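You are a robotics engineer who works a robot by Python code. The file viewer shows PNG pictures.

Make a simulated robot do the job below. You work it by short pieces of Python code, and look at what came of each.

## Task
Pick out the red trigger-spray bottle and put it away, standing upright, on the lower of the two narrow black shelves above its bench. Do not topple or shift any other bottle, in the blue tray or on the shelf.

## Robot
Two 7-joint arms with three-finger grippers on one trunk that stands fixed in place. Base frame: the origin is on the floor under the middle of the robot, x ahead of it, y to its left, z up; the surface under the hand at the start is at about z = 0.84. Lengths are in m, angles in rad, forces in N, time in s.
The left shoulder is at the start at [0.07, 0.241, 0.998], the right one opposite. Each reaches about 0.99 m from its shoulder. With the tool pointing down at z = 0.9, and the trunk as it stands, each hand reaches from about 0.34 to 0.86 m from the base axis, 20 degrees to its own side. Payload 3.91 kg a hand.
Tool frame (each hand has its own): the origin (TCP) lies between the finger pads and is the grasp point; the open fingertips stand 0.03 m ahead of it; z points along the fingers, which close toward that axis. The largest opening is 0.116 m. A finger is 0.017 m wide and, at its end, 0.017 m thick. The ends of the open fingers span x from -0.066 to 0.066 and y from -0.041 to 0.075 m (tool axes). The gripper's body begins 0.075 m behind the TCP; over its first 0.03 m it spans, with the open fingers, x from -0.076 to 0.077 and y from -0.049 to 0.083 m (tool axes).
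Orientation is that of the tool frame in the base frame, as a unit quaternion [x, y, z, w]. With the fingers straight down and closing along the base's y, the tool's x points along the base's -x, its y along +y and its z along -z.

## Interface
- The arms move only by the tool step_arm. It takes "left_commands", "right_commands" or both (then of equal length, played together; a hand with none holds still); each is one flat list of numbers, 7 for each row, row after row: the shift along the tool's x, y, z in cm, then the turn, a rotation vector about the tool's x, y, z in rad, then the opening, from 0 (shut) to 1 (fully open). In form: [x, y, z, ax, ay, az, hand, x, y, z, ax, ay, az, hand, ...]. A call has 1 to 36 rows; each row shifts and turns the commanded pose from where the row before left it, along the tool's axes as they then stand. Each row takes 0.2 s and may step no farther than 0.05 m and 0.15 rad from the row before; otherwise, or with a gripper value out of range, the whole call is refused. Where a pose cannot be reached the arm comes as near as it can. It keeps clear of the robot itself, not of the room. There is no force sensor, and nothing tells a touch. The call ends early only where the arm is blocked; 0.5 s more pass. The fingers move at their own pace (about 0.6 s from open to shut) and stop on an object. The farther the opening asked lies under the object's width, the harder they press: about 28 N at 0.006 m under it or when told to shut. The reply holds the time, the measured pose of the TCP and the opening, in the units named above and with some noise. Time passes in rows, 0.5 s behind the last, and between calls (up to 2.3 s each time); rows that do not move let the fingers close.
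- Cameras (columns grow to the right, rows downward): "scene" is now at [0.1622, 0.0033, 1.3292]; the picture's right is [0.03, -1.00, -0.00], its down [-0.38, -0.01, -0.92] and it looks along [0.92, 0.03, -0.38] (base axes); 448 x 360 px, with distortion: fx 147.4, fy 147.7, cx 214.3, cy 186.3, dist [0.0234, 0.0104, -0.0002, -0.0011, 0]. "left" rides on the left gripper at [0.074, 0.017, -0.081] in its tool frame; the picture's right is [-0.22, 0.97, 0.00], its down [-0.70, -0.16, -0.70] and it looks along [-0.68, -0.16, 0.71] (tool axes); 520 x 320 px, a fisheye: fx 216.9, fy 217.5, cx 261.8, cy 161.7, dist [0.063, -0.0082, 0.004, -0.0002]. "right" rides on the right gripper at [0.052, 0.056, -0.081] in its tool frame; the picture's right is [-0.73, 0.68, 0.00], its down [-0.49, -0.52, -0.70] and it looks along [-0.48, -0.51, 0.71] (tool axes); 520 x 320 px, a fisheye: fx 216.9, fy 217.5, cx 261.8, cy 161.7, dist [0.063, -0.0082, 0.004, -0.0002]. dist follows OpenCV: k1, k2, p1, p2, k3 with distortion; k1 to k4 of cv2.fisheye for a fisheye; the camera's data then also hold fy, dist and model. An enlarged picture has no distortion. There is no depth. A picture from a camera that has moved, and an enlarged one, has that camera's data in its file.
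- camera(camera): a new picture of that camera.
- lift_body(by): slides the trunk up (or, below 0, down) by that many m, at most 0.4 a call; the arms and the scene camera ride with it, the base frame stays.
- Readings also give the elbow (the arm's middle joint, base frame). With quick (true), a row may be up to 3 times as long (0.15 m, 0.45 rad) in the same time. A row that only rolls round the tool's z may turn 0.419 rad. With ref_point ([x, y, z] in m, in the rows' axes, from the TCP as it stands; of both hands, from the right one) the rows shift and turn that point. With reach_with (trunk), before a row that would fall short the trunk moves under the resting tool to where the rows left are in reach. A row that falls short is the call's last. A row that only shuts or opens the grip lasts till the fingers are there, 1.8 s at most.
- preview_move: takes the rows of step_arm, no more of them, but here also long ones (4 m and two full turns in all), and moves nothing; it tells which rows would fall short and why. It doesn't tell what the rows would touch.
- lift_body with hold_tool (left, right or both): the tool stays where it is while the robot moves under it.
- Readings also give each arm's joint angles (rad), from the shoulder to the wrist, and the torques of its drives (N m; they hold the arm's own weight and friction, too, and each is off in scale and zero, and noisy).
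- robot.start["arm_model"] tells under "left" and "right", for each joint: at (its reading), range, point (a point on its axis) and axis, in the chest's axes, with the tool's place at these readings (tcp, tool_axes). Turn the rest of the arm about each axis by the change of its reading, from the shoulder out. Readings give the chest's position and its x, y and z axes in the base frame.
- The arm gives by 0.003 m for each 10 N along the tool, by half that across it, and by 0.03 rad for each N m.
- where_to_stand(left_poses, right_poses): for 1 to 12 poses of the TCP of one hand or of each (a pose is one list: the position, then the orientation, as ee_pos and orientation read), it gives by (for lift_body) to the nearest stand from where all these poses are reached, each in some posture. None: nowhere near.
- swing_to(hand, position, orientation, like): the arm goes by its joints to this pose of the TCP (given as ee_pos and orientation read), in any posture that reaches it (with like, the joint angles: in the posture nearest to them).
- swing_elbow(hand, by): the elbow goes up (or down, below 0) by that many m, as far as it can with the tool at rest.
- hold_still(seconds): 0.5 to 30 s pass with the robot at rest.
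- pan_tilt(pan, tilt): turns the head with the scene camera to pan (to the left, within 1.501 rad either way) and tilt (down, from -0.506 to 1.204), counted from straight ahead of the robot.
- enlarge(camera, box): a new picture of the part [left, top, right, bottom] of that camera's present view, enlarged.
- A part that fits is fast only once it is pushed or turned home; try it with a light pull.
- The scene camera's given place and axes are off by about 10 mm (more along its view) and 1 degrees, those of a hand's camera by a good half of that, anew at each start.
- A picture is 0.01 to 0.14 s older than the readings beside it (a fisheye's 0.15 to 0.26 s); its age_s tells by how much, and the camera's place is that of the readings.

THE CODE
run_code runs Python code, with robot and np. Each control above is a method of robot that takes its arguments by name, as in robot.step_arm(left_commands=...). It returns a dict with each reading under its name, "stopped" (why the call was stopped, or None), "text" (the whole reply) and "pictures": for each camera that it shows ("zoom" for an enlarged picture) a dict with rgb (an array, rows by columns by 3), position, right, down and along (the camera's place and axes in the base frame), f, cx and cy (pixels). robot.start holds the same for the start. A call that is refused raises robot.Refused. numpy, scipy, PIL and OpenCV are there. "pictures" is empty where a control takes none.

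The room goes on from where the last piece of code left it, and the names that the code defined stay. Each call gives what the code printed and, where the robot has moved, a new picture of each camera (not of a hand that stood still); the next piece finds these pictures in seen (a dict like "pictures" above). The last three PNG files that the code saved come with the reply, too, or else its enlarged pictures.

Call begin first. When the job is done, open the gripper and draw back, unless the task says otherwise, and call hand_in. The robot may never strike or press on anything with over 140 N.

Request:
begin()

```text
The code runs in /workdir/runs/start0.
time_s: 0.0
left_ee_pos: [0.615, 0.2413, 1.2821]
left_orientation: [0.001, 1.0, 0.0, 0.0]
left_width: 0.1158
left_joint angles: [2.648, 0.066, 0.199, 0.63, 1.012, -2.738, 1.253]
left_joint torques: [24.7, 0.19, -0.61, -9.84, 0.18, 0.05, -0.6]
left_elbow: [0.2749, 0.2595, 1.3069]
right_ee_pos: [0.6138, -0.2422, 1.2827]
right_orientation: [0.0, 1.0, -0.001, 0.0]
right_width: 0.116
right_joint angles: [2.646, 0.066, 0.202, 0.625, 1.778, 2.749, 2.019]
right_joint torques: [20.77, 1.33, 2.18, -10.21, 0.03, 0.19, 0.17]
right_elbow: [0.2724, -0.2575, 1.3083]
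trunk travel left (down, up): [-0.535, 0.305]
chest position: [0.0051, 0.0003, 0.9968]
chest axes: [[1.0, 0.0, -0.0041], [0.0, 1.0, 0.0], [0.0041, 0.0, 1.0]]
head pan, tilt: [0.031, 0.387]
at 0 s; pictures: scene, right, left
```

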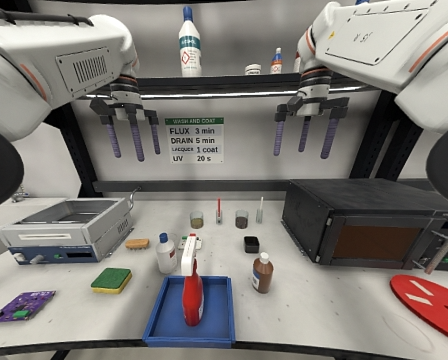

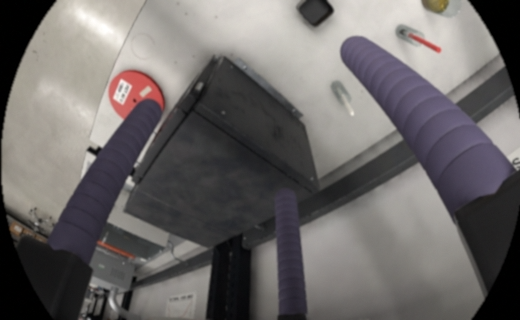

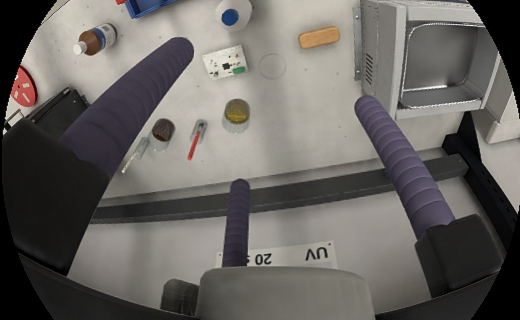

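```python
import json
print(robot.start.keys())
print(json.dumps(robot.start['arm_model'], default=lambda o: np.asarray(o).tolist()))
for k,v in robot.start['pictures'].items():
    print(k,{a:b for a,b in v.items() if a!='rgb'})
r=robot.enlarge(camera='scene',box=[130,210,290,360])
r=robot.enlarge(camera='scene',box=[130,0,330,130])
```

```text
dict_keys(['stopped', 'text', 'time_s', 'left_ee_pos', 'left_orientation', 'left_width', 'left_joint angles', 'left_joint torques', 'left_elbow', 'right_ee_pos', 'right_orientation', 'right_width', 'right_joint angles', 'right_joint torques', 'right_elbow', 'trunk travel left (down, up)', 'chest position', 'chest axes', 'head pan, tilt', 'pictures', 'arm_model'])
{"left": {"at": [2.64784, 0.06632, 0.19932, 0.63024, 1.01316, -2.73842, 1.2528], "range": [[-1.15192, 2.96706], [-0.40143, 2.56563], [-2.56563, 2.56563], [0.03491, 2.51327], [-2.86234, 2.86234], [-2.86234, 2.86234], [-3.00197, 3.00197]], "point": [[0.0659, 0.1651, 0.0006], [0.0659, 0.241, 0.0006], [0.1181, 0.2483, 0.0984], [0.268, 0.2591, 0.3119], [0.3655, 0.2577, 0.3963], [0.6021, 0.241, 0.5146], [0.6025, 0.2411, 0.4596]], "axis": [[0.0, -1.0, 0.0], [-0.8824, 0.0, 0.4704], [-0.4694, -0.0663, -0.8805], [0.1442, 0.978, -0.1505], [-0.8926, 0.0629, -0.4464], [-0.8263, -0.2708, 0.4938], [-0.0076, -0.0003, 1.0]], "slides": [false, false, false, false, false, false, false], "tcp": [0.6038, 0.2411, 0.2896], "tool_axes": [[-1.0, 0.0001, -0.0076], [0.0001, 1.0, 0.0003], [0.0076, 0.0003, -1.0]]}, "right": {"at": [2.6454, 0.0665, 0.20159, 0.625, 1.77832, 2.74872, 2.02004], "range": [[-1.15192, 2.96706], [-0.40143, 2.56563], [-2.56563, 2.56563], [0.03491, 2.51327], [-2.86234, 2.86234], [-2.86234, 2.86234], [-3.00197, 3.00197]], "point": [[0.0659, -0.1651, 0.0006], [0.0659, -0.241,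 0.0006], [0.1183, -0.2484, 0.0983], [0.2687, -0.2591, 0.3115], [0.3659, -0.2577, 0.3961], [0.6022, -0.241, 0.5152], [0.6026, -0.241, 0.4602]], "axis": [[0.0, -1.0, 0.0], [0.8814, 0.0, -0.4724], [0.4714, -0.0664, 0.8794], [-0.1457, 0.9776, 0.1519], [0.8912, 0.0631, 0.4492], [0.7837, 0.3762, -0.4942], [0.0074, 0.0004, -1.0]], "slides": [false, false, false, false, false, false, false], "tcp": [0.6039, -0.2409, 0.2902], "tool_axes": [[-1.0, 0.0001, -0.0074], [0.0001, 1.0, 0.0004], [0.0074, 0.0004, -1.0]]}}
scene {'position': array([0.1622, 0.0033, 1.3292]), 'right': array([ 3.130e-02, -9.995e-01, -1.000e-04]), 'down': array([-0.3814, -0.0118, -0.9243]), 'along': array([ 0.9239,  0.029 , -0.3816]), 'f': 147.4, 'cx': 214.3, 'cy': 186.3, 'fy': 147.7, 'dist': array([ 0.0234,  0.0104, -0.0002, -0.0011,  0.    ]), 'model': 'radial', 'age_s': 0.037}
right {'position': array([ 0.5632, -0.1861,  1.3622]), 'right': array([7.328e-01, 6.804e-01, 1.000e-04]), 'down': array([ 0.486 , -0.5235,  0.6998]), 'along': array([ 0.4762, -0.5128, -0.7144]), 'f': 216.9, 'cx': 261.8, 'cy': 161.7, 'fy': 217.5, 'dist': array([ 0.063 , -0.0082,  0.004 , -0.0002]), 'model': 'fisheye', 'age_s': 0.254}
left {'position': array([0.5393, 0.2579, 1.3617]), 'right': array([ 0.2231,  0.9748, -0.001 ]), 'down': array([ 0.6961, -0.1587,  0.7003]), 'along': array([ 0.6825, -0.1568, -0.7139]), 'f': 216.9, 'cx': 261.8, 'cy': 161.7, 'fy': 217.5, 'dist': array([ 0.063 , -0.0082,  0.004 , -0.0002]), 'model': 'fisheye', 'age_s': 0.175}
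at 0 s; pictures: 002_zoom.png, 003_zoom.png
```

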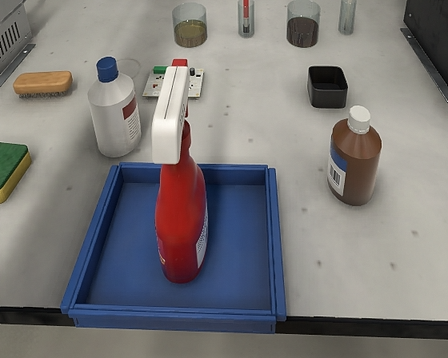

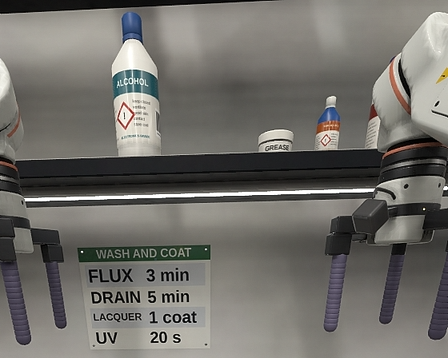

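```python
import cv2
from PIL import Image
from scipy.spatial.transform import Rotation as Rot
def save(p,name,scale=1):
    im=Image.fromarray(p['rgb'])
    if scale!=1: im=im.resize((int(im.width*scale),int(im.height*scale)),Image.LANCZOS)
    im.save(name)
def meta(p): return {a:(np.round(b,4).tolist() if isinstance(b,np.ndarray) else b) for a,b in p.items() if a!='rgb'}
S0=robot.start['pictures']['scene']
r=robot.pan_tilt(pan=0.0,tilt=-0.2)
print(r['text'])
S1=r['pictures']['scene'] if r['pictures'] else robot.camera(camera='scene')['pictures']['scene']
print(meta(S1))
save(S1,'s1.png',2.5)
```

```text
time_s: 1.4
left_ee_pos: [0.6148, 0.2412, 1.2819]
left_orientation: [0.001, 1.0, 0.0, -0.001]
left_width: 0.1158
left_joint angles: [2.648, 0.066, 0.199, 0.63, 1.016, -2.742, 1.255]
left_joint torques: [24.77, 0.34, -0.42, -9.41, 0.17, 0.03, -0.6]
left_elbow: [0.2749, 0.2595, 1.3069]
right_ee_pos: [0.6136, -0.2423, 1.2825]
right_orientation: [0.0, 1.0, -0.001, -0.001]
right_width: 0.116
right_joint angles: [2.644, 0.066, 0.201, 0.625, 1.777, 2.752, 2.016]
right_joint torques: [20.23, 1.56, 2.33, -10.25, 0.01, 0.08, 0.24]
right_elbow: [0.2753, -0.2618, 1.3082]
trunk travel left (down, up): [-0.535, 0.305]
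chest position: [0.0049, 0.0003, 0.9968]
chest axes: [[1.0, 0.0, -0.0041], [0.0, 1.0, 0.0], [0.0041, 0.0, 1.0]]
head pan, tilt: [0.002, -0.199]
{'position': [0.1537, 0.0001, 1.3911], 'right': [0.0013, -1.0, 0.0], 'down': [0.194, 0.0003, -0.981], 'along': [0.981, 0.0013, 0.194], 'f': 147.4, 'cx': 214.3, 'cy': 186.3, 'fy': 147.7, 'dist': [0.0234, 0.0104, -0.0002, -0.0011, 0.0], 'model': 'radial', 'age_s': 0.026}
at 1 s; pictures: scene, s1.png
```

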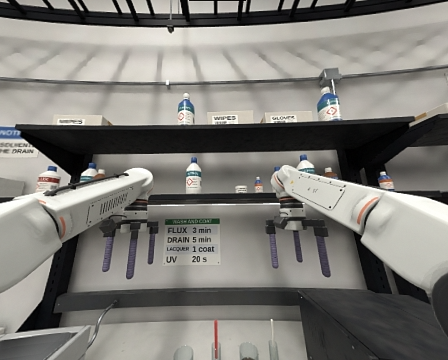

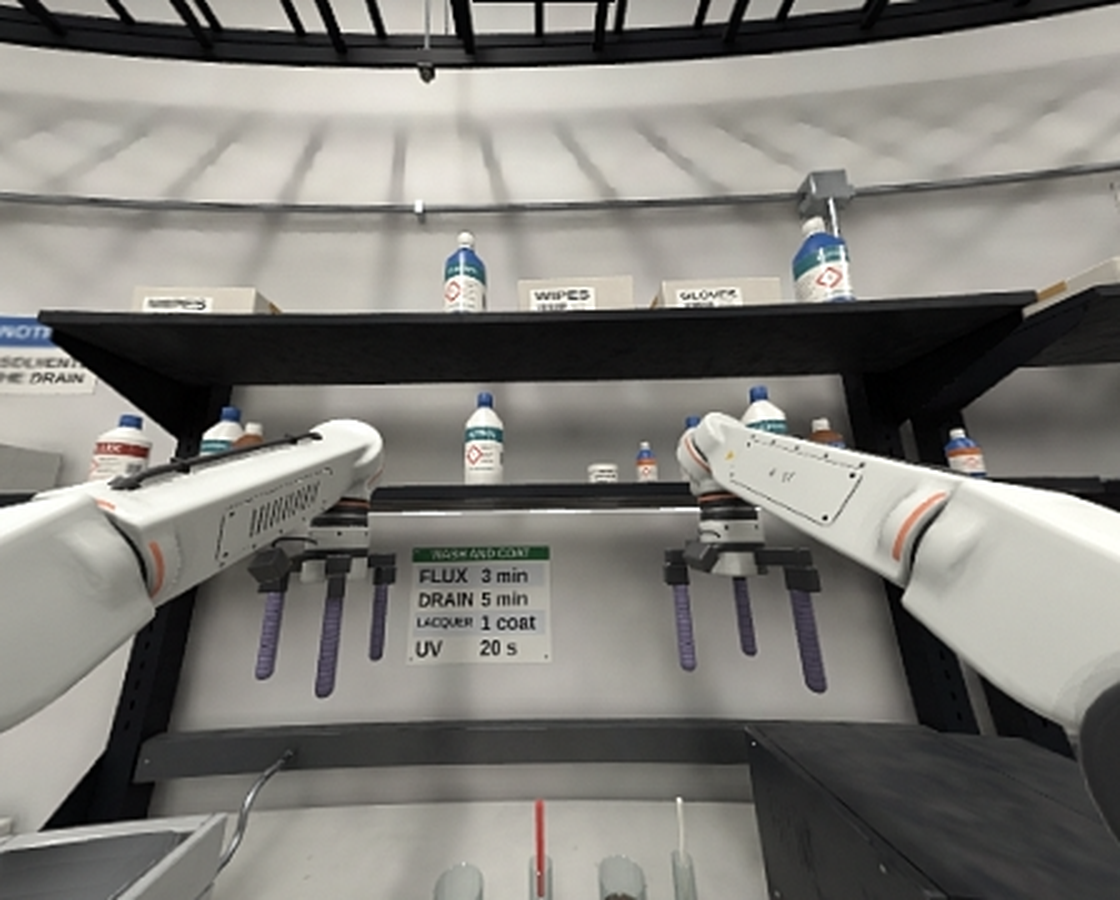

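```python
def ray(p,u,v):
    K=np.array([[p['f'],0,p['cx']],[0,p.get('fy',p['f']),p['cy']],[0,0,1.]])
    pt=np.array([[[u,v]]],float)
    m=p.get('model')
    d=p.get('dist')
    if m=='fisheye':
        q=cv2.fisheye.undistortPoints(pt,K,np.array(d,float).reshape(4,1))[0,0]
    elif d is not None and m is not None:
        q=cv2.undistortPointsIter(pt,K,np.array(d,float),None,None,(cv2.TERM_CRITERIA_COUNT|cv2.TERM_CRITERIA_EPS,100,1e-9))[0,0]
    else:
        q=[(u-K[0,2])/K[0,0],(v-K[1,2])/K[1,1]]
    w=q[0]*np.array(p['right'])+q[1]*np.array(p['down'])+np.array(p['along'])
    return np.array(p['position'],float),w/np.linalg.norm(w)
def proj(p,X):
    X=np.atleast_2d(np.array(X,float))-np.array(p['position'])
    c=np.stack([X@np.array(p['right']),X@np.array(p['down']),X@np.array(p['along'])],1)
    K=np.array([[p['f'],0,p['cx']],[0,p.get('fy',p['f']),p['cy']],[0,0,1.]])
    m=p.get('model'); d=p.get('dist')
    if m=='fisheye':
        th=np.arctan2(np.hypot(c[:,0],c[:,1]),c[:,2]); thd=th*(1+d[0]*th**2+d[1]*th**4+d[2]*th**6+d[3]*th**8)
        rr=np.hypot(c[:,0],c[:,1])+1e-12
        return np.stack([K[0,0]*thd*c[:,0]/rr+K[0,2],K[1,1]*thd*c[:,1]/rr+K[1,2]],1)
    dd=np.array(d,float) if (d is not None and m is not None) else np.zeros(5)
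    return cv2.projectPoints(c,np.zeros(3),np.zeros(3),K,dd)[0][:,0]
def onplane(p,u,v,ax,val):
    o,w=ray(p,u,v); return o+w*(val-o[ax])/w[ax]
def tri(obs):
    A=np.zeros((3,3));b=np.zeros(3);rs=[]
    for p,u,v in obs:
        o,w=ray(p,u,v);M=np.eye(3)-np.outer(w,w);A+=M;b+=M@o;rs.append((o,M))
    X=np.linalg.solve(A,b)
    return X,[round(float(np.linalg.norm(M@(X-o))),4) for o,M in rs]
np.set_printoptions(precision=4,suppress=True)
print('bottle base',onplane(S0,194,325,2,0.845))
print('tray',[onplane(S0,*uv,2,0.87) for uv in [(144,338),(235,342),(228,277),(164,276)]])
print('alcohol cap',tri([(S0,187,6),(S1,194,157)]))
print('alcohol base',tri([(S0,191.5,77),(S1,193.5,193.5)]))
print('sign',tri([(S0,165,118),(S1,164.5,219)]),tri([(S0,224,163.5),(S1,220.5,265)]))
z=robot.enlarge(camera='scene',box=[130,100,310,245])
Z1=z['pictures']['zoom'];print(meta(Z1))
```

```text
bottle base [0.3877 0.063  0.845 ]
tray [array([0.3519, 0.1715, 0.87  ]), array([ 0.3496, -0.0382,  0.87  ]), array([ 0.5003, -0.031 ,  0.87  ]), array([0.4984, 0.179 , 0.87  ])]
alcohol cap (array([0.84  , 0.1063, 1.6734]), [0.0052, 0.0052])
alcohol base (array([0.8086, 0.0998, 1.4871]), [0.0056, 0.0056])
sign (array([1.1801, 0.3417, 1.3685]), [0.003, 0.003]) (array([ 1.196 , -0.0362,  1.0784]), [0.0028, 0.0028])
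{'position': [0.1537, 0.0001, 1.3911], 'right': [0.0013, -1.0, 0.0], 'down': [0.194, 0.0003, -0.981], 'along': [0.981, 0.0013, 0.194], 'f': 367.5, 'cx': 209.7, 'cy': 212.8, 'age_s': 0.026}
at 1 s; pictures: 007_zoom.png
```

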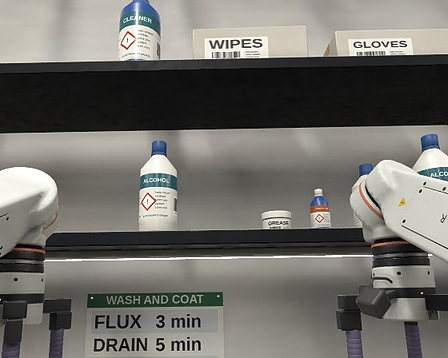

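```python
r=robot.lift_body(by=0.28,hold_tool='both')
print(r['text'])
S2=robot.camera(camera='scene')['pictures']['scene']
print(meta(S2))
save(S2,'s2.png',2.5)
Z2=robot.enlarge(camera='scene',box=[130,140,310,285])['pictures']['zoom']
save(Z2,'z2.png',2)
print(meta(Z2))
```

```text
time_s: 6.0
left_ee_pos: [0.6133, 0.2407, 1.2803]
left_orientation: [0.001, 1.0, 0.0, -0.001]
left_width: 0.1158
left_joint angles: [2.772, 0.143, 0.14, 1.564, 0.227, -1.459, 0.565]
left_joint torques: [24.05, 0.05, 0.83, -11.38, 0.25, -0.02, -0.53]
left_elbow: [0.2327, 0.29, 1.6072]
right_ee_pos: [0.614, -0.2404, 1.28]
right_orientation: [0.0, 1.0, -0.001, -0.001]
right_width: 0.116
right_joint angles: [2.726, 0.325, 0.332, 1.56, 2.255, 1.532, 3.016]
right_joint torques: [20.45, -1.28, 7.02, -11.53, 0.18, 0.22, 0.12]
right_elbow: [0.2406, -0.3501, 1.5873]
trunk travel left (down, up): [-0.815, 0.025]
chest position: [0.0045, -0.0001, 1.2762]
chest axes: [[1.0, 0.0, -0.0039], [0.0, 1.0, 0.0001], [0.0039, -0.0001, 1.0]]
head pan, tilt: [0.002, -0.199]
{'position': [0.1545, -0.0001, 1.67], 'right': [0.0013, -1.0, -0.0001], 'down': [0.1943, 0.0003, -0.9809], 'along': [0.9809, 0.0012, 0.1943], 'f': 147.4, 'cx': 214.3, 'cy': 186.3, 'fy': 147.7, 'dist': [0.0234, 0.0104, -0.0002, -0.0011, 0.0], 'model': 'radial', 'age_s': 0.026}
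{'position': [0.1545, -0.0001, 1.67], 'right': [0.0013, -1.0, -0.0001], 'down': [0.1943, 0.0003, -0.9809], 'along': [0.9809, 0.0012, 0.1943], 'f': 368.2, 'cx': 209.7, 'cy': 115.0, 'age_s': 0.026}
at 6 s; pictures: scene, s2.png, z2.png
```

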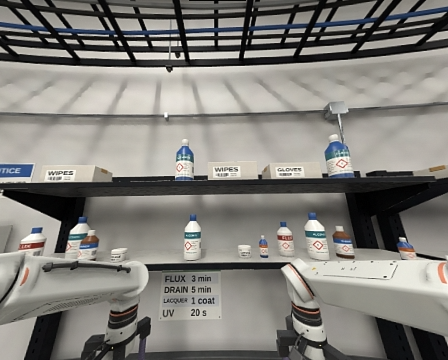

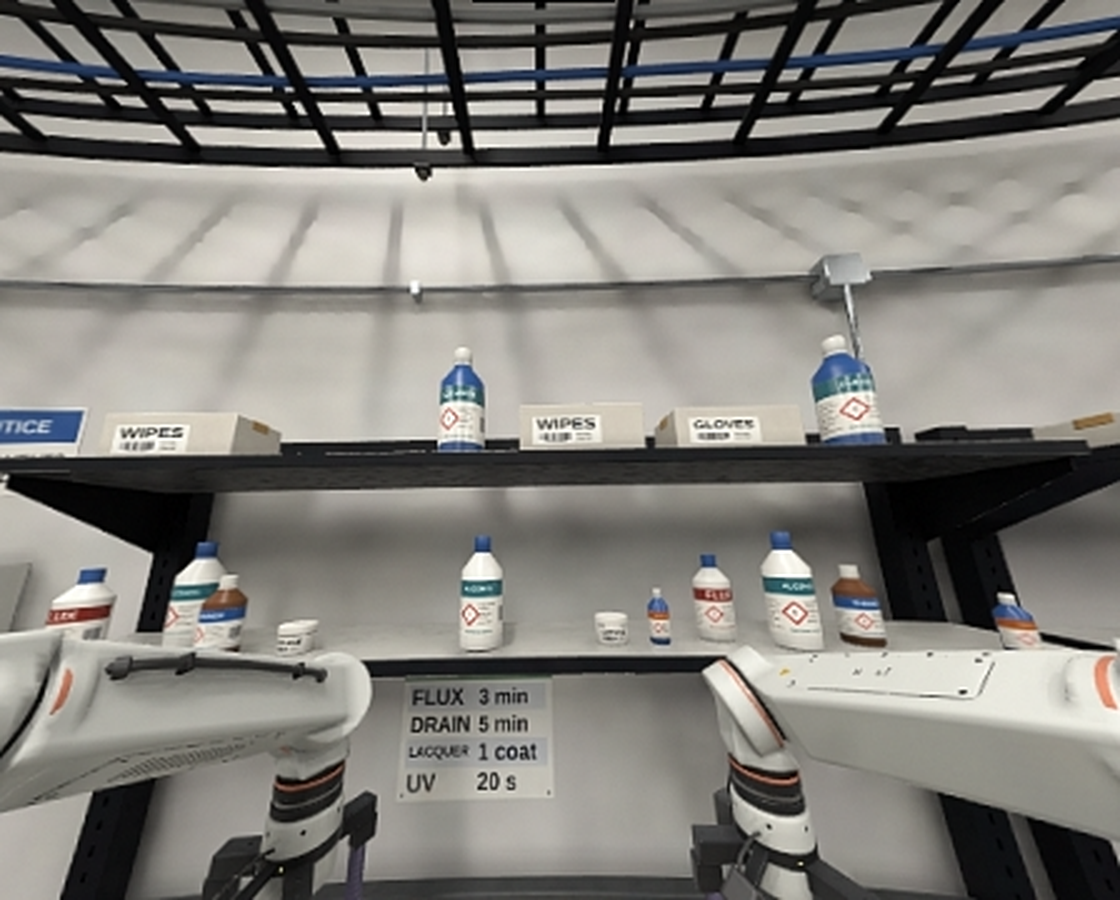

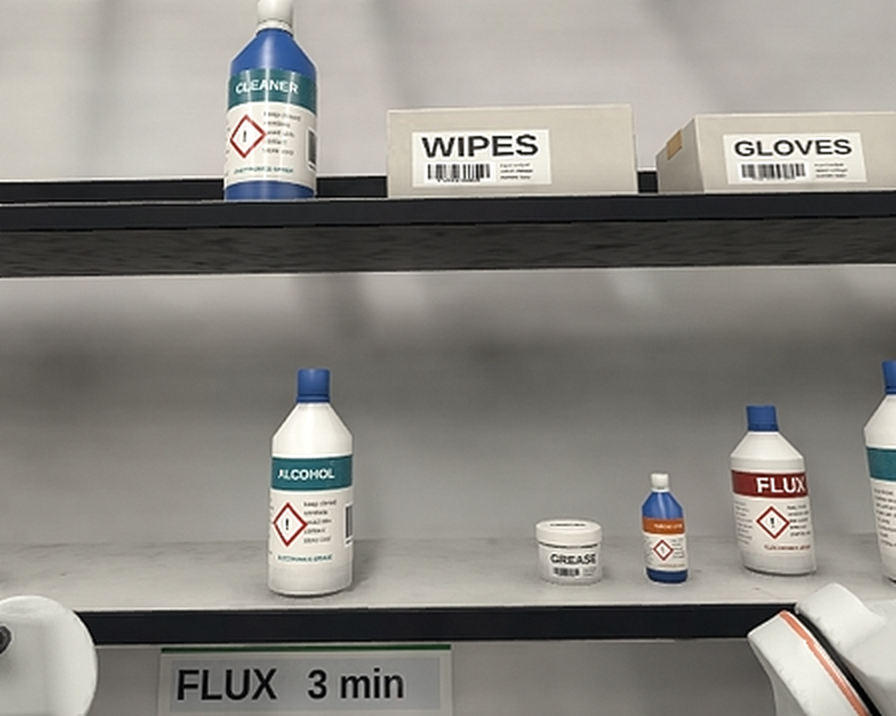

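```python
def h(u,v,s=2): return ((u+.5)/s-.5,(v+.5)/s-.5)
print('alc cap',tri([(Z1,159.5,140.5),(Z2,*h(314,370))]))
print('alc diamond',tri([(Z1,148.5,201),(Z2,*h(290,524))]))
print('small cap',tri([(Z1,318.5,189),(Z2,*h(659,474))]))
print('grease',tri([(Z1,278,223),(Z2,*h(573,559))]))
print('wipes',tri([(Z1,237,44),(Z2,*h(480,146))]))
print('sign tl',tri([(Z1,87.5,293),(Z2,*h(161,649))]))
# edges: intersect in the xz plane
def edge(a,b):
    o1,w1=ray(*a);o2,w2=ray(*b)
    t=np.linalg.solve(np.array([[w1[0],-w2[0]],[w1[2],-w2[2]]]),(o2-o1)[[0,2]])
    return o1+t[0]*w1,o2+t[1]*w2
print('lower top front',edge((Z1,210,229.5),(Z2,*h(420,606))))
print('lower bottom front',edge((Z1,210,243),(Z2,*h(420,640))))
print('upper top front',edge((Z1,210,58.5),(Z2,*h(420,197))))
print('upper bottom front',edge((Z1,210,70),(Z2,*h(420,225))))
print('upper bottom back',edge((Z1,210,130),(Z2,*h(420,271))))
save(Z1,'z1.png',2)
```

```text
alc cap (array([0.8473, 0.1001, 1.6758]), [0.0014, 0.0014])
alc diamond (array([0.8225, 0.1137, 1.5458]), [0.0016, 0.0016])
small cap (array([ 0.8684, -0.2191,  1.5812]), [0.0017, 0.0017])
grease (array([ 0.8568, -0.1337,  1.5101]), [0.0022, 0.0022])
wipes (array([ 0.8457, -0.0574,  1.8912]), [0.0007, 0.0007])
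sign tl (array([1.0444, 0.2893, 1.3736]), [0.0014, 0.0014])
lower top front (array([0.7966, 0.0004, 1.4881]), array([0.7966, 0.0006, 1.4881]))
lower bottom front (array([0.7937, 0.0004, 1.4639]), array([0.7937, 0.0006, 1.4639]))
upper top front (array([0.8052, 0.0004, 1.8299]), array([0.8052, 0.0006, 1.8299]))
upper bottom front (array([0.803 , 0.0004, 1.8035]), array([0.803 , 0.0006, 1.8035]))
upper bottom back (array([1.0791, 0.0005, 1.8009]), array([1.0791, 0.0009, 1.8009]))
at 6 s; pictures: z1.png
```

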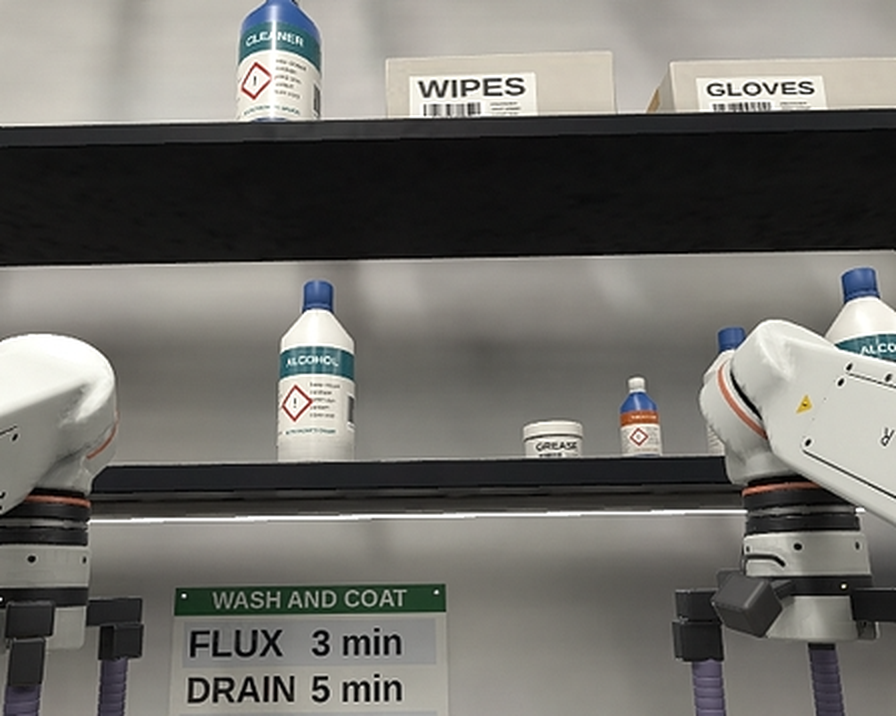

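```python
Z2b=robot.enlarge(camera='scene',box=[60,190,210,310])['pictures']['zoom']
save(Z2b,'z2b.png',2)
r=robot.pan_tilt(pan=0.1,tilt=1.0)
S3=robot.camera(camera='scene')['pictures']['scene']
print(meta(S3))
uv=proj(S3,[0.4,0.06,0.97])[0];print(uv)
Z3=robot.enlarge(camera='scene',box=[int(uv[0]-50),int(uv[1]-45),int(uv[0]+50),int(uv[1]+35)])['pictures']['zoom']
save(Z3,'z3.png',2)
```

```text
{'position': [0.1334, 0.0074, 1.5498], 'right': [0.0987, -0.9951, -0.0005], 'down': [-0.84, -0.083, -0.5362], 'along': [0.5335, 0.0534, -0.8441], 'f': 147.4, 'cx': 214.3, 'cy': 186.3, 'fy': 147.7, 'dist': [0.0234, 0.0104, -0.0002, -0.0011, 0.0], 'model': 'radial', 'age_s': 0.025}
[208.3143 205.533 ]
at 8 s; pictures: scene, z2b.png, z3.png
```

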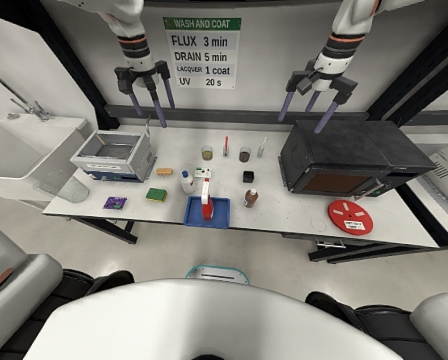

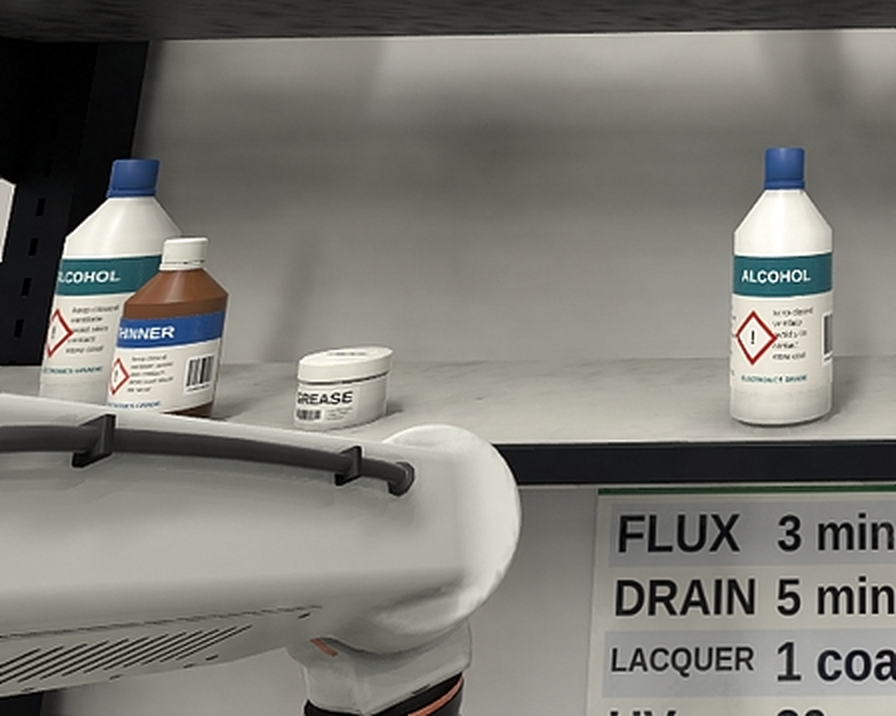

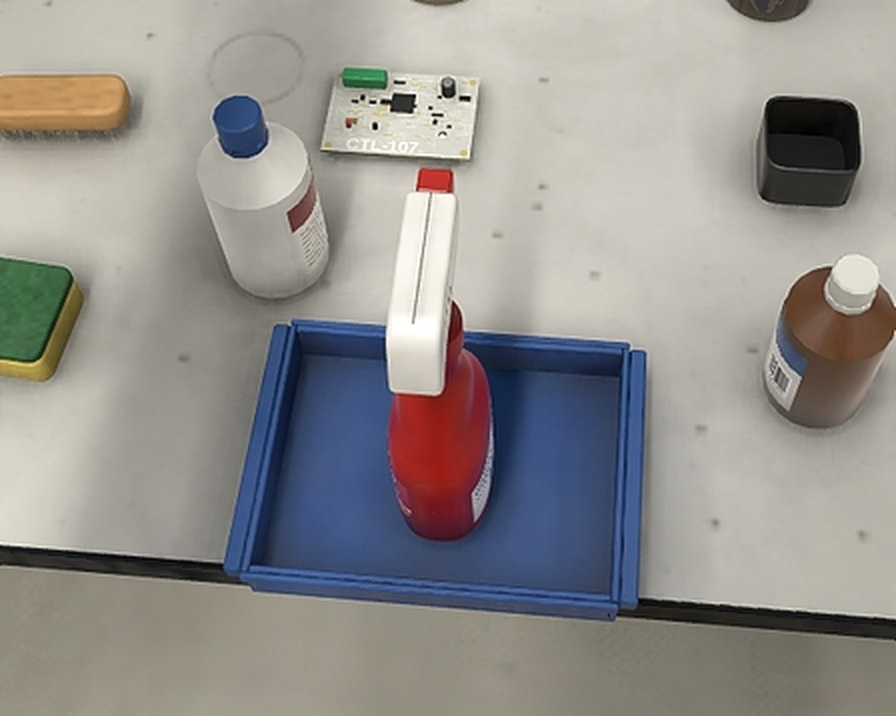

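```python
import os
print(os.listdir('.'))
print(Image.open('002_zoom.png').info)
AM=robot.start['arm_model']
def fk(hand,q):
    m=AM[hand]; R=np.eye(3); t=np.zeros(3); pts=[];axs=[]
    for i in range(7):
        p=np.array(m['point'][i]);a=np.array(m['axis'][i],float);a/=np.linalg.norm(a)
        pts.append(R@p+t);axs.append(R@a)
        Ri=Rot.from_rotvec(a*(q[i]-m['at'][i])).as_matrix()
        t=t+R@(p-Ri@p);R=R@Ri
    T=np.array(m['tool_axes'],float).T
    return R@np.array(m['tcp'])+t,R@T,np.array(pts),np.array(axs)
for hd in ['left','right']:
    p,R,pts,axs=fk(hd,r[hd+'_joint angles'])
    C=np.array(r['chest axes']).T;c=np.array(r['chest position'])
    print(C@p+c,r[hd+'_ee_pos']);print(C@R);print(pts@C.T+c)
print(r['text'])
```

```text
['now.json', '.link', 'z2b.png', '.new', '.mark', '.shown', 's2.png', 'z3.png', 'z1.png', 's1.png', 'printed.txt', 'pics', 'z2.png']
Traceback (most recent call last):
  File "code7", line 4, in <module>
    print(Image.open('002_zoom.png').info)
          ~~~~~~~~~~^^^^^^^^^^^^^^^^
FileNotFoundError: [Errno 2] No such file or directory: '002_zoom.png'
at 8 s; pictures: none, as the robot has not moved
```

```python
print(os.listdir('pics'))
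AM=robot.start['arm_model']
def fk(hand,q):
    m=AM[hand]; R=np.eye(3); t=np.zeros(3); pts=[];axs=[]
    for i in range(7):
        p=np.array(m['point'][i]);a=np.array(m['axis'][i],float);a/=np.linalg.norm(a)
        pts.append(R@p+t);axs.append(R@a)
        Ri=Rot.from_rotvec(a*(q[i]-m['at'][i])).as_matrix()
        t=t+R@(p-Ri@p);R=R@Ri
    T=np.array(m['tool_axes'],float).T
    return R@np.array(m['tcp'])+t,R@T,np.array(pts),np.array(axs)
for hd in ['left','right']:
    p,R,pts,axs=fk(hd,r[hd+'_joint angles'])
    C=np.array(r['chest axes']).T;c=np.array(r['chest position'])
    print(C@p+c,r[hd+'_ee_pos']);print(C@R);print(pts@C.T+c)
print(r['text'])
```

```text
['001_scene.png', '001_right.png', '007_zoom.json', '016_right.json', '012_zoom.json', '009_scene.png', '011_right.json', '000_scene.png', '003_zoom.json', '000_left.json', '014_scene.json', '016_left.json', '011_scene.png', '006_scene.png', '001_right.json', '000_left.png', '009_scene.json', '015_zoom.json', '011_scene.json', '006_left.json', '002_zoom.json', '000_scene.json', '012_zoom.png', '011_right.png', '011_left.png', '007_zoom.png', '005_scene.png', '016_scene.png', '010_zoom.json', '006_left.png', '016_right.png', '016_scene.json', '005_scene.json', '014_scene.png', '000_right.png', '011_left.json', '001_left.png', '006_scene.json', '001_left.json', '006_right.json', '010_zoom.png', '006_right.png', '003_zoom.png', '016_left.png', '002_zoom.png', '015_zoom.png', '001_scene.json', '000_right.json']
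[0.6086 0.2404 1.2832] [0.6122, 0.2399, 1.2811]
[[-1.      0.0019  0.0014]
 [ 0.0019  1.      0.0003]
 [-0.0014  0.0003 -1.    ]]
[[0.0704 0.1649 1.2765]
 [0.0704 0.2408 1.2765]
 [0.1102 0.2566 1.379 ]
 [0.233  0.289  1.6071]
 [0.3609 0.2766 1.5959]
 [0.6083 0.2403 1.5082]
 [0.6084 0.2404 1.4532]]
[ 0.6092 -0.2406  1.2837] [0.6141, -0.2403, 1.2813]
[[-1.      0.0009  0.0014]
 [ 0.0009  1.      0.0014]
 [-0.0014  0.0014 -1.    ]]
[[ 0.0704 -0.1653  1.2764]
 [ 0.0704 -0.2412  1.2764]
 [ 0.1129 -0.2767  1.3727]
 [ 0.2415 -0.3494  1.5881]
 [ 0.3672 -0.3218  1.5819]
 [ 0.6088 -0.2409  1.5087]
 [ 0.6089 -0.2409  1.4537]]
time_s: 7.8
left_ee_pos: [0.6122, 0.2399, 1.2811]
left_orientation: [0.001, 1.0, 0.0, -0.001]
left_width: 0.1158
left_joint angles: [2.772, 0.143, 0.14, 1.562, 0.227, -1.461, 0.565]
left_joint torques: [23.6, -0.32, 0.8, -11.01, 0.17, 0.03, -0.61]
left_elbow: [0.2327, 0.29, 1.6072]
right_ee_pos: [0.6141, -0.2403, 1.2813]
right_orientation: [0.0, 1.0, -0.001, -0.001]
right_width: 0.116
right_joint angles: [2.726, 0.325, 0.332, 1.559, 2.255, 1.534, 3.016]
right_joint torques: [19.1, -2.14, 5.7, -10.92, 0.13, 0.04, 0.07]
right_elbow: [0.2406, -0.3501, 1.5873]
trunk travel left (down, up): [-0.815, 0.025]
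chest position: [0.0045, -0.0002, 1.2761]
chest axes: [[1.0, 0.0, -0.0039], [0.0, 1.0, 0.0002], [0.0039, -0.0002, 1.0]]
head pan, tilt: [0.099, 1.002]
at 8 s; pictures: none, as the robot has not moved
```

```python
j=json.load(open('pics/002_zoom.json'));print(j)
Z0=dict(j);Z0['rgb']=np.array(Image.open('pics/002_zoom.png').convert('RGB'))
save(Z0,'z0.png',2)
```

```text
{'position': [0.1622, 0.0033, 1.3292], 'right': [0.0313, -0.9995, -0.0001], 'down': [-0.3814, -0.0118, -0.9243], 'along': [0.9239, 0.029, -0.3816], 'f': 371.0, 'cx': 234.1, 'cy': -59.0, 'age_s': 0.037}
at 8 s; pictures: z0.png
```

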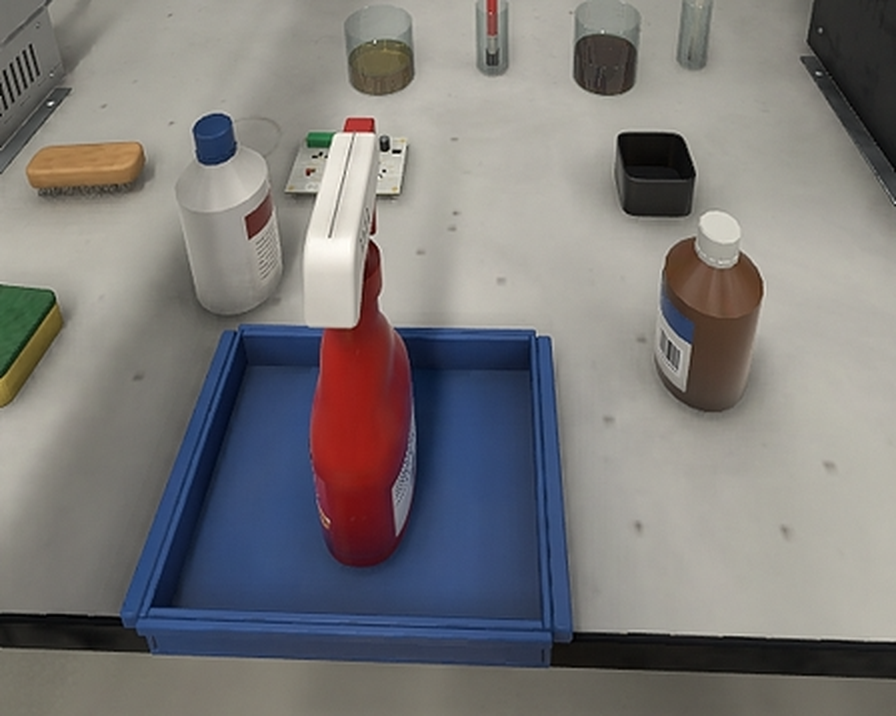

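```python
for n,a,b in [('nozzle',(360,119),(436,170)),('headback',(331,327),(416,394)),('seam end',(329,238),(412,323)),('seam front',(354,133),(430,194)),('base near',(360,566),(441,540)),
  ('tray fl',(240,326),(292,321)),('tray fr',(536,331),(629,343)),('tray nl',(122,615),(225,567)),('tray nr',(573,630),(638,600)),('white cap',(213,127),(238,112)),('brown cap',(719,226),(856,271)),('spot',(638,526),(716,523)),('spot2',(138,376),(184,357))]:
    print(n,tri([(Z0,*h(*a)),(Z3,*h(*b))]))
```

```text
nozzle (array([0.4703, 0.0705, 1.0678]), [0.0009, 0.0009])
headback (array([0.3715, 0.0673, 1.0448]), [0.001, 0.001])
seam end (array([0.389 , 0.0696, 1.0745]), [0.001, 0.001])
seam front (array([0.4538, 0.0706, 1.0729]), [0.0011, 0.0011])
base near (array([0.361 , 0.0617, 0.8968]), [0.0008, 0.0008])
tray fl (array([0.484 , 0.1609, 0.8894]), [0.0026, 0.0026])
tray fr (array([ 0.4857, -0.0282,  0.8924]), [0.0005, 0.0005])
tray nl (array([0.3395, 0.1683, 0.8928]), [0.0029, 0.0029])
tray nr (array([ 0.3359, -0.0371,  0.9095]), [0.0009, 0.0009])
white cap (array([0.5574, 0.1914, 0.9837]), [0.0024, 0.0024])
brown cap (array([ 0.4953, -0.1353,  0.9731]), [0.0007, 0.0007])
spot (array([ 0.3934, -0.0788,  0.8724]), [0.0014, 0.0014])
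spot2 (array([0.4736, 0.2283, 0.8533]), [0.003, 0.003])
at 8 s; pictures: none, as the robot has not moved
```

```python
ST=r
def upd(x):
    global ST
    if 'left_ee_pos' in x: ST=x
    return x
def pose(hd,s=None):
    s=s or ST
    return np.array(s[hd+'_ee_pos'],float),Rot.from_quat(s[hd+'_orientation']).as_matrix()
def mkrows(p0,R0,wps,grip,ds=0.03,da=0.1):
    rows=[];p,R=np.array(p0,float),R0
    for (p1,R1) in wps:
        p1=np.array(p1,float)
        rv=Rot.from_matrix(R.T@R1).as_rotvec()
        n=max(1,int(np.ceil(max(np.linalg.norm(p1-p)/ds,np.linalg.norm(rv)/da))))
        dp=(p1-p)/n;dR=Rot.from_rotvec(rv/n).as_matrix()
        for i in range(n):
            rows.append([*(R.T@dp*100),*(rv/n),grip]);p=p+dp;R=R@dR
    return rows
def flat(rows): return [float(x) for r_ in rows for x in r_]
def prev(hd,wps,grip,ds=0.04,da=0.13):
    rows=mkrows(*pose(hd),wps,grip,ds,da)
    x=robot.preview_move(**{hd+'_commands':flat(rows)});print(len(rows),x['text']);return x
def go(hd,wps,grip,ds=0.03,da=0.1,**kw):
    rows=mkrows(*pose(hd),wps,grip,ds,da)
    for i in range(0,len(rows),36):
        x=upd(robot.step_arm(**{hd+'_commands':flat(rows[i:i+36])},**kw))
        if x['stopped']: print('STOPPED',x['stopped']);break
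    p,R=pose(hd)
    print(hd,'pos',p,'err',p-np.array(wps[-1][0]),'rot err',Rot.from_matrix(R@wps[-1][1].T).as_rotvec(),'w',x[hd+'_width'],'q',x[hd+'_joint angles'],'elbow',x[hd+'_elbow'])
    return x
def ori(yaw,pitch,camup=True):
    y,p=np.radians(yaw),np.radians(pitch)
    z=np.array([np.cos(y)*np.cos(p),np.sin(y)*np.cos(p),-np.sin(p)])
    yy=np.array([-np.sin(y),np.cos(y),0.])*(-1 if camup else 1)
    return np.stack([np.cross(yy,z),yy,z],1)
def P7(p,R): return [float(x) for x in [*p,*Rot.from_matrix(R).as_quat()]]
Rv=ori(-80,70,False)
prev('left',[([0.43,0.32,1.10],Rv)],1)
for pit in [0,10,20,30]:
    for cu in [True,False]:
        Rg=ori(0,pit,cu)
        a=robot.where_to_stand(left_poses=[P7([0.41,0.065,0.96],Rg)])
        b=robot.where_to_stand(left_poses=[P7(np.array([0.41,0.065,0.96])-0.08*Rg[:,2],Rg)])
        c=robot.where_to_stand(left_poses=[P7([0.89,0.28,1.61],Rg)])
        print(pit,cu,a['text'],'|',b['text'],'|',c['text'])
```

```text
12 every row is in reach
0 True by: 0.0 | by: 0.0 | by: 0.0
0 False by: 0.0 | by: 0.0 | by: 0.0
10 True by: 0.0 | by: 0.0 | by: 0.0
10 False by: 0.0 | by: 0.0 | by: 0.0
20 True by: 0.0 | by: -0.7 | by: None
20 False by: 0.0 | by: -0.7 | by: None
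30 True by: 0.0 | by: -0.4 | by: None
30 False by: 0.0 | by: -0.4 | by: None
at 8 s; pictures: scene
```

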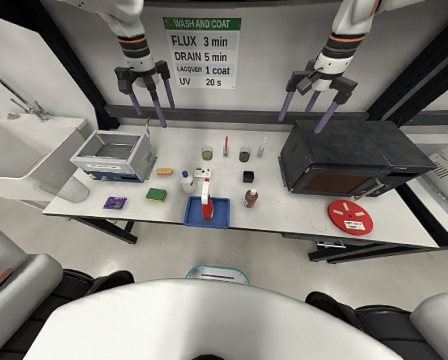

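```python
x=go('left',[([0.43,0.32,1.10],Rv)],1)
x=upd(robot.hold_still(seconds=0.5))
L1=robot.camera(camera='left')['pictures']['left']
print(meta(L1))
uv=proj(L1,[0.41,0.065,0.96])[0];print(uv)
ZL1=robot.enlarge(camera='left',box=[int(uv[0]-110),int(uv[1]-100),int(uv[0]+110),int(uv[1]+90)])['pictures']['zoom']
print(ZL1['rgb'].shape,meta(ZL1))
save(ZL1,'zl1.png',2)
```

```text
left pos [0.429  0.3214 1.1   ] err [-0.001   0.0014  0.    ] rot err [ 0.0043 -0.008   0.0067] w 0.1158 q [2.862, 1.676, 0.435, 2.285, -0.771, -1.791, -0.147] elbow [0.0897, 0.6109, 1.2414]
{'position': [0.4283, 0.4192, 1.1507], 'right': [0.996, -0.0343, 0.0823], 'down': [-0.0889, -0.4387, 0.8942], 'along': [0.0055, -0.8979, -0.4401], 'f': 216.9, 'cx': 261.8, 'cy': 161.7, 'fy': 217.5, 'dist': [0.063, -0.0082, 0.004, -0.0002], 'model': 'fisheye', 'age_s': 0.154}
[250.0616 154.3963]
(520, 520, 3) {'position': [0.4283, 0.4192, 1.1507], 'right': [0.996, -0.0343, 0.0823], 'down': [-0.0889, -0.4387, 0.8942], 'along': [0.0055, -0.8979, -0.4401], 'f': 439.4, 'cx': 292.3, 'cy': 293.5, 'age_s': 0.154}
at 13 s; pictures: scene, left, zl1.png
```

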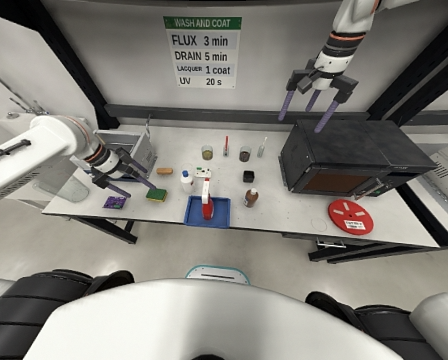

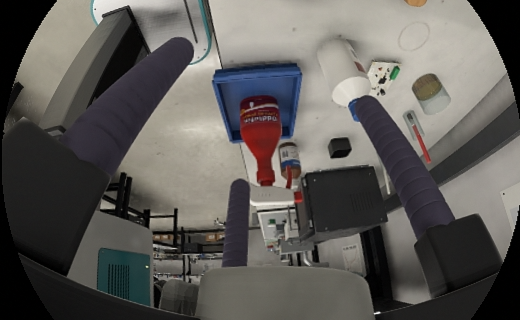

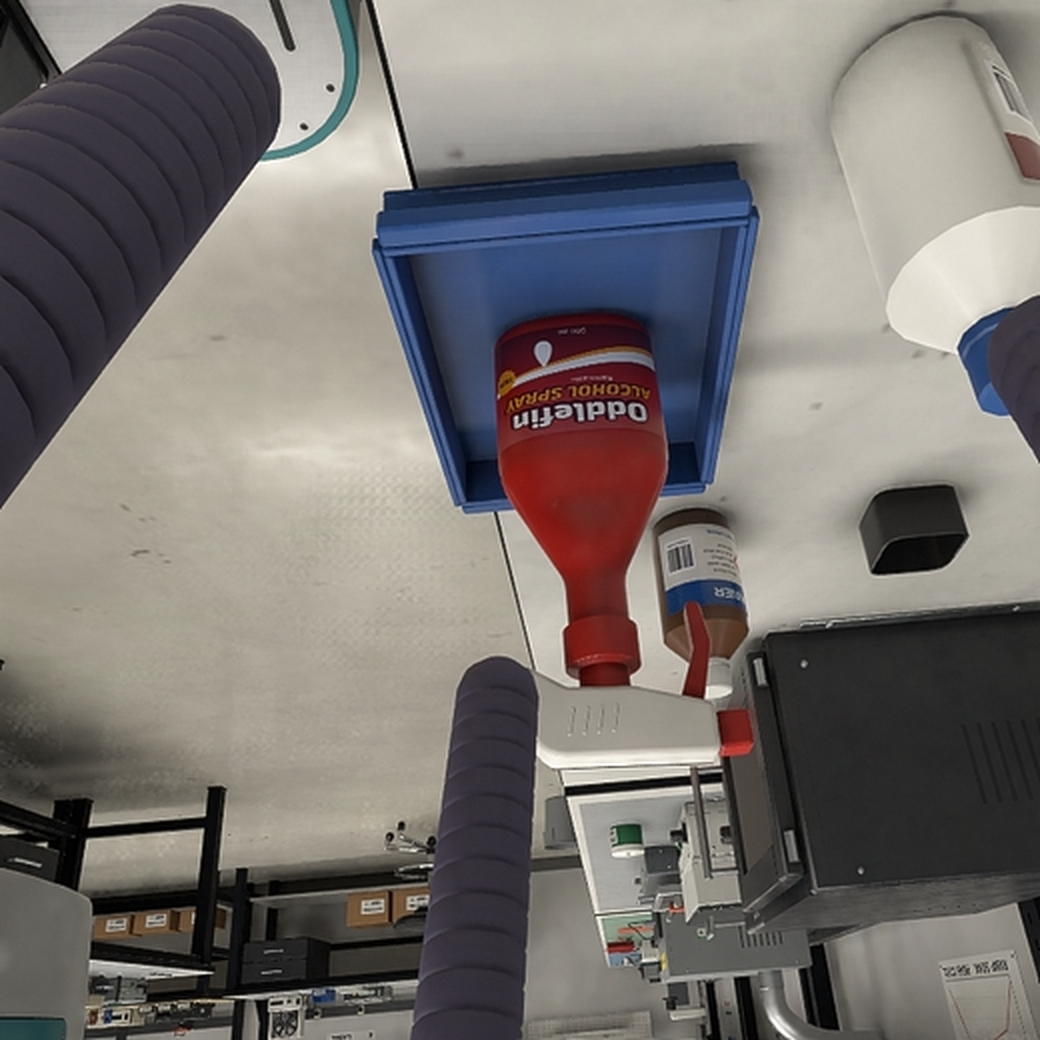

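```python
print('nozzle',tri([(Z0,*h(360,119)),(Z3,*h(436,170)),(ZL1,*h(753,750))]))
print('tray fl',tri([(Z0,*h(240,326)),(Z3,*h(292,321)),(ZL1,*h(752,214))]))
print('tray nl',tri([(Z0,*h(122,615)),(Z3,*h(225,567)),(ZL1,*h(374,248))]))
print('tray fr',tri([(Z0,*h(536,331)),(Z3,*h(629,343)),(ZL1,*h(708,486))]))
print('tray nr',tri([(Z0,*h(573,630)),(Z3,*h(638,600)),(ZL1,*h(455,507))]))
print('brown cap',tri([(Z0,*h(719,226)),(Z3,*h(856,271)),(ZL1,*h(718,690))]))
print('spot2',tri([(Z0,*h(138,376)),(Z3,*h(184,357))]))
yb=0.071
for n,uv in [('base near side',(575,312)),('base back',(497,345)),('base front',(650,330)),('body top back',(499,465)),('body top front',(667,460)),('neck back',(565,580)),('neck front',(627,575)),('collar back',(566,655)),('collar front',(640,650)),('head top',(620,765)),('head rear',(535,672)),('trigger tip',(690,602)),('nozzle',(753,735))]:
    print(n,onplane(ZL1,*h(*uv),1,yb if n!='base near side' else yb+0.022))
print(onplane(ZL1,*h(563,432),1,yb+0.024),'label top')
```

```text
nozzle (array([0.4859, 0.0731, 1.0557]), [0.0007, 0.0061, 0.0067])
tray fl (array([0.5037, 0.1679, 0.8645]), [0.0004, 0.0073, 0.0072])
tray nl (array([0.3516, 0.1736, 0.8706]), [0.0015, 0.0075, 0.0086])
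tray fr (array([ 0.5053, -0.0303,  0.8668]), [0.0006, 0.0053, 0.0058])
tray nr (array([ 0.3543, -0.0413,  0.8615]), [0.0017, 0.0033, 0.0018])
brown cap (array([ 0.5098, -0.1405,  0.9583]), [0.0002, 0.0047, 0.0049])
spot2 (array([0.4736, 0.2283, 0.8533]), [0.003, 0.003])
base near side [0.4377 0.093  0.8411]
base back [0.3969 0.071  0.8378]
base front [0.4757 0.071  0.8367]
body top back [0.395  0.071  0.9114]
body top front [0.4745 0.071  0.917 ]
neck back [0.4219 0.071  0.9755]
neck front [0.4494 0.071  0.9757]
collar back [0.4197 0.071  1.0111]
collar front [0.4513 0.071  1.0118]
head top [0.4379 0.071  1.0604]
head rear [0.4061 0.071  1.0175]
trigger tip [0.4754 0.071  0.9916]
nozzle [0.4927 0.071  1.0531]
[0.4268 0.095  0.9132] label top
at 13 s; pictures: none, as the robot has not moved
```

```python
from scipy.optimize import least_squares
def ik(hd,p,R,q0,chest=None,wreg=0.02,qref=None):
    c=np.array(ST['chest position']) if chest is None else np.array(chest)
    rg=np.array(AM[hd]['range']);qref=np.array(q0 if qref is None else qref)
    def f(q):
        pp,RR,_,_=fk(hd,q)
        return np.r_[(pp+c-p)*10,Rot.from_matrix(RR@R.T).as_rotvec()*2,wreg*(q-qref)]
    s=least_squares(f,np.clip(q0,rg[:,0]+.011,rg[:,1]-.011),bounds=(rg[:,0]+.01,rg[:,1]-.01))
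    return s.x,np.linalg.norm(s.fun[:6]),fk(hd,s.x)[2][3]+c
rng=np.random.default_rng(0)
rg=np.array(AM['left']['range'])
for pit in [0,8]:
  Rg=ori(0,pit,True)
  for nm,p in [('pick',[0.435,0.075,1.0]),('above',[0.435,0.075,1.2]),('shelf',[0.88,0.28,1.67])]:
    print(pit,nm,robot.where_to_stand(left_poses=[P7(p,Rg)])['text'])
    sols=[]
    for k in range(14):
        q,e,el=ik('left',np.array(p),Rg,rng.uniform(rg[:,0],rg[:,1])*0.7,wreg=0.002)
        if e<0.01: sols.append((q,el))
    for q,el in sorted(sols,key=lambda s:(np.sign(s[0][5]),s[1][1])): print('   ',np.round(q,2),np.round(el,2))
```

```text
0 pick by: 0.0
    [-0.64  0.12  2.56  2.36  1.79 -0.61 -1.78] [-0.13  0.27  0.96]
    [ 1.08  0.59  1.01  2.36 -2.85 -2.63 -0.25] [0.35 0.43 1.11]
    [ 0.14  0.69  1.88  2.36  2.43 -1.65 -1.23] [0.12 0.46 0.97]
    [ 0.67  0.72  1.39  2.36  2.85 -2.13 -0.82] [0.25 0.46 1.03]
    [ 0.41  0.73  1.62  2.36  2.63 -1.9  -1.03] [0.19 0.47 1.  ]
    [ 0.34  0.73  1.69  2.36 -1.72  1.83  0.9 ] [0.17 0.46 0.99]
    [ 0.4   0.73  1.63  2.36 -1.72  1.89  0.9 ] [0.19 0.47 1.  ]
0 above by: -0.3
0 shelf by: 0.0
    [ 2.12  0.53  1.67  0.94 -1.92 -0.86 -2.3 ] [0.35 0.4  1.45]
    [ 2.61 -0.14 -0.39  0.94 -1.95  0.32 -1.02] [0.28 0.2  1.58]
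    [2.6  0.27 0.42 0.94 1.9  0.29 0.63] [0.28 0.33 1.57]
    [2.52 0.39 0.72 0.94 1.5  0.44 0.69] [0.29 0.36 1.54]
    [1.87 0.44 2.24 0.94 0.39 1.05 0.13] [0.39 0.38 1.4 ]
    [1.97 0.5  1.99 0.94 0.56 0.97 0.25] [0.38 0.39 1.42]
    [2.01 0.51 1.91 0.94 0.61 0.95 0.29] [0.37 0.4  1.43]
    [2.29 0.52 1.29 0.94 1.03 0.7  0.54] [0.33 0.4  1.49]
    [2.13 0.53 1.63 0.94 0.79 0.85 0.41] [0.35 0.4  1.45]
8 pick by: 0.0
    [ 1.97 -0.39  0.47  2.43 -1.47 -2.6   1.08] [0.39 0.09 1.38]
    [ 1.97 -0.39  0.47  2.43 -1.47 -2.6   1.08] [0.39 0.09 1.38]
    [ 0.24  0.7   1.83  2.43  2.7  -1.78 -1.24] [0.15 0.46 0.98]
    [ 0.39  0.73  1.69  2.43  2.81 -1.91 -1.11] [0.19 0.46 1.  ]
    [ 0.45  0.73  1.64  2.43  2.85 -1.96 -1.06] [0.2  0.47 1.01]
    [ 0.45  0.73  1.64  2.43  2.85 -1.96 -1.06] [0.2  0.47 1.01]
    [ 1.97 -0.39  0.47  2.43 -0.46  2.6   2.09] [0.39 0.09 1.38]
    [-0.15  0.56  2.17  2.43 -1.5   1.41  0.78] [0.04 0.42 0.95]
    [ 0.81  0.71  1.32  2.43 -1.61  2.26  0.79] [0.28 0.46 1.06]
8 above by: -0.3
8 shelf by: 0.0
    [ 2.59 -0.03 -0.2   0.78  0.56 -0.47  2.96] [0.29 0.24 1.57]
    [ 2.21 -0.35 -1.54  0.78 -1.45  0.99 -0.86] [0.36 0.15 1.49]
    [ 2.13 -0.35 -1.74  0.78 -1.33  1.07 -0.84] [0.37 0.15 1.47]
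    [ 2.06 -0.33 -1.94  0.78 -1.2   1.14 -0.81] [0.38 0.15 1.45]
    [ 1.93  0.35  2.32  0.78  0.37  1.22 -0.06] [0.4  0.35 1.42]
    [2.44 0.37 0.9  0.78 1.64 0.69 0.29] [0.31 0.35 1.53]
    [2.33 0.43 1.23 0.78 1.29 0.83 0.27] [0.33 0.37 1.51]
    [2.14 0.45 1.71 0.78 0.87 1.01 0.16] [0.36 0.37 1.47]
    [2.22 0.45 1.52 0.78 1.04 0.94 0.21] [0.35 0.38 1.48]
at 13 s; pictures: scene
```

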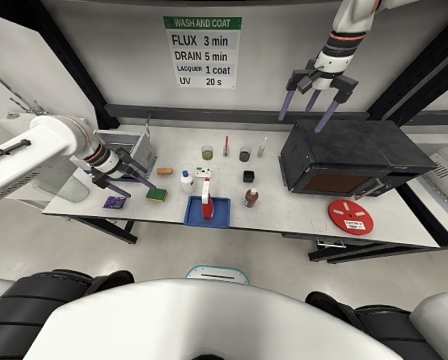

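```python
x=go('left',[([0.47,0.35,1.22],Rv)],1)
Rs=ori(-10,0,True);ps=np.array([0.58,0.33,1.18])
qA=np.array([0.4,0.73,1.63,2.36,-1.72,1.89,0.9])
q=qA.copy()
for p,R in [([0.33,0.08,1.0],ori(0,0)),([0.33,0.16,1.0],ori(-10,0)),([0.40,0.28,1.03],ori(-15,0)),([0.5,0.31,1.1],ori(-10,0)),(ps,Rs)]:
    q,e,el=ik('left',np.array(p),R,q,wreg=0.01);print(p,np.round(q,2),round(e,4),np.round(el,2),robot.where_to_stand(left_poses=[P7(p,R)])['text'])
qS=q
```

```text
left pos [0.4716 0.3505 1.22  ] err [0.0016 0.0005 0.    ] rot err [-0.0021  0.0007 -0.0064] w 0.1158 q [2.594, 1.456, 0.888, 2.042, -0.449, -1.92, -0.168] elbow [0.1246, 0.6043, 1.3269]
[0.33, 0.08, 1.0] [ 0.15  0.75  1.54  2.43 -2.08  1.96  0.83] 0.0 [0.11 0.47 0.99] by: 0.0
[0.33, 0.16, 1.0] [ 0.15  1.17  1.55  2.5  -2.02  1.67  1.31] 0.0971 [0.1  0.57 1.11] by: -0.6
[0.4, 0.28, 1.03] [ 0.11  1.66  1.87  2.5  -1.82  1.34  1.95] 0.0655 [0.08 0.61 1.28] by: -0.6
[0.5, 0.31, 1.1] [ 0.18  1.72  2.21  2.5  -1.31  1.12  1.96] 0.0362 [0.08 0.61 1.31] by: -0.4
[0.58 0.33 1.18] [ 0.29  1.72  2.47  2.42 -0.84  0.83  1.91] 0.0001 [0.08 0.61 1.32] by: 0.0
at 14 s; pictures: scene, left
```

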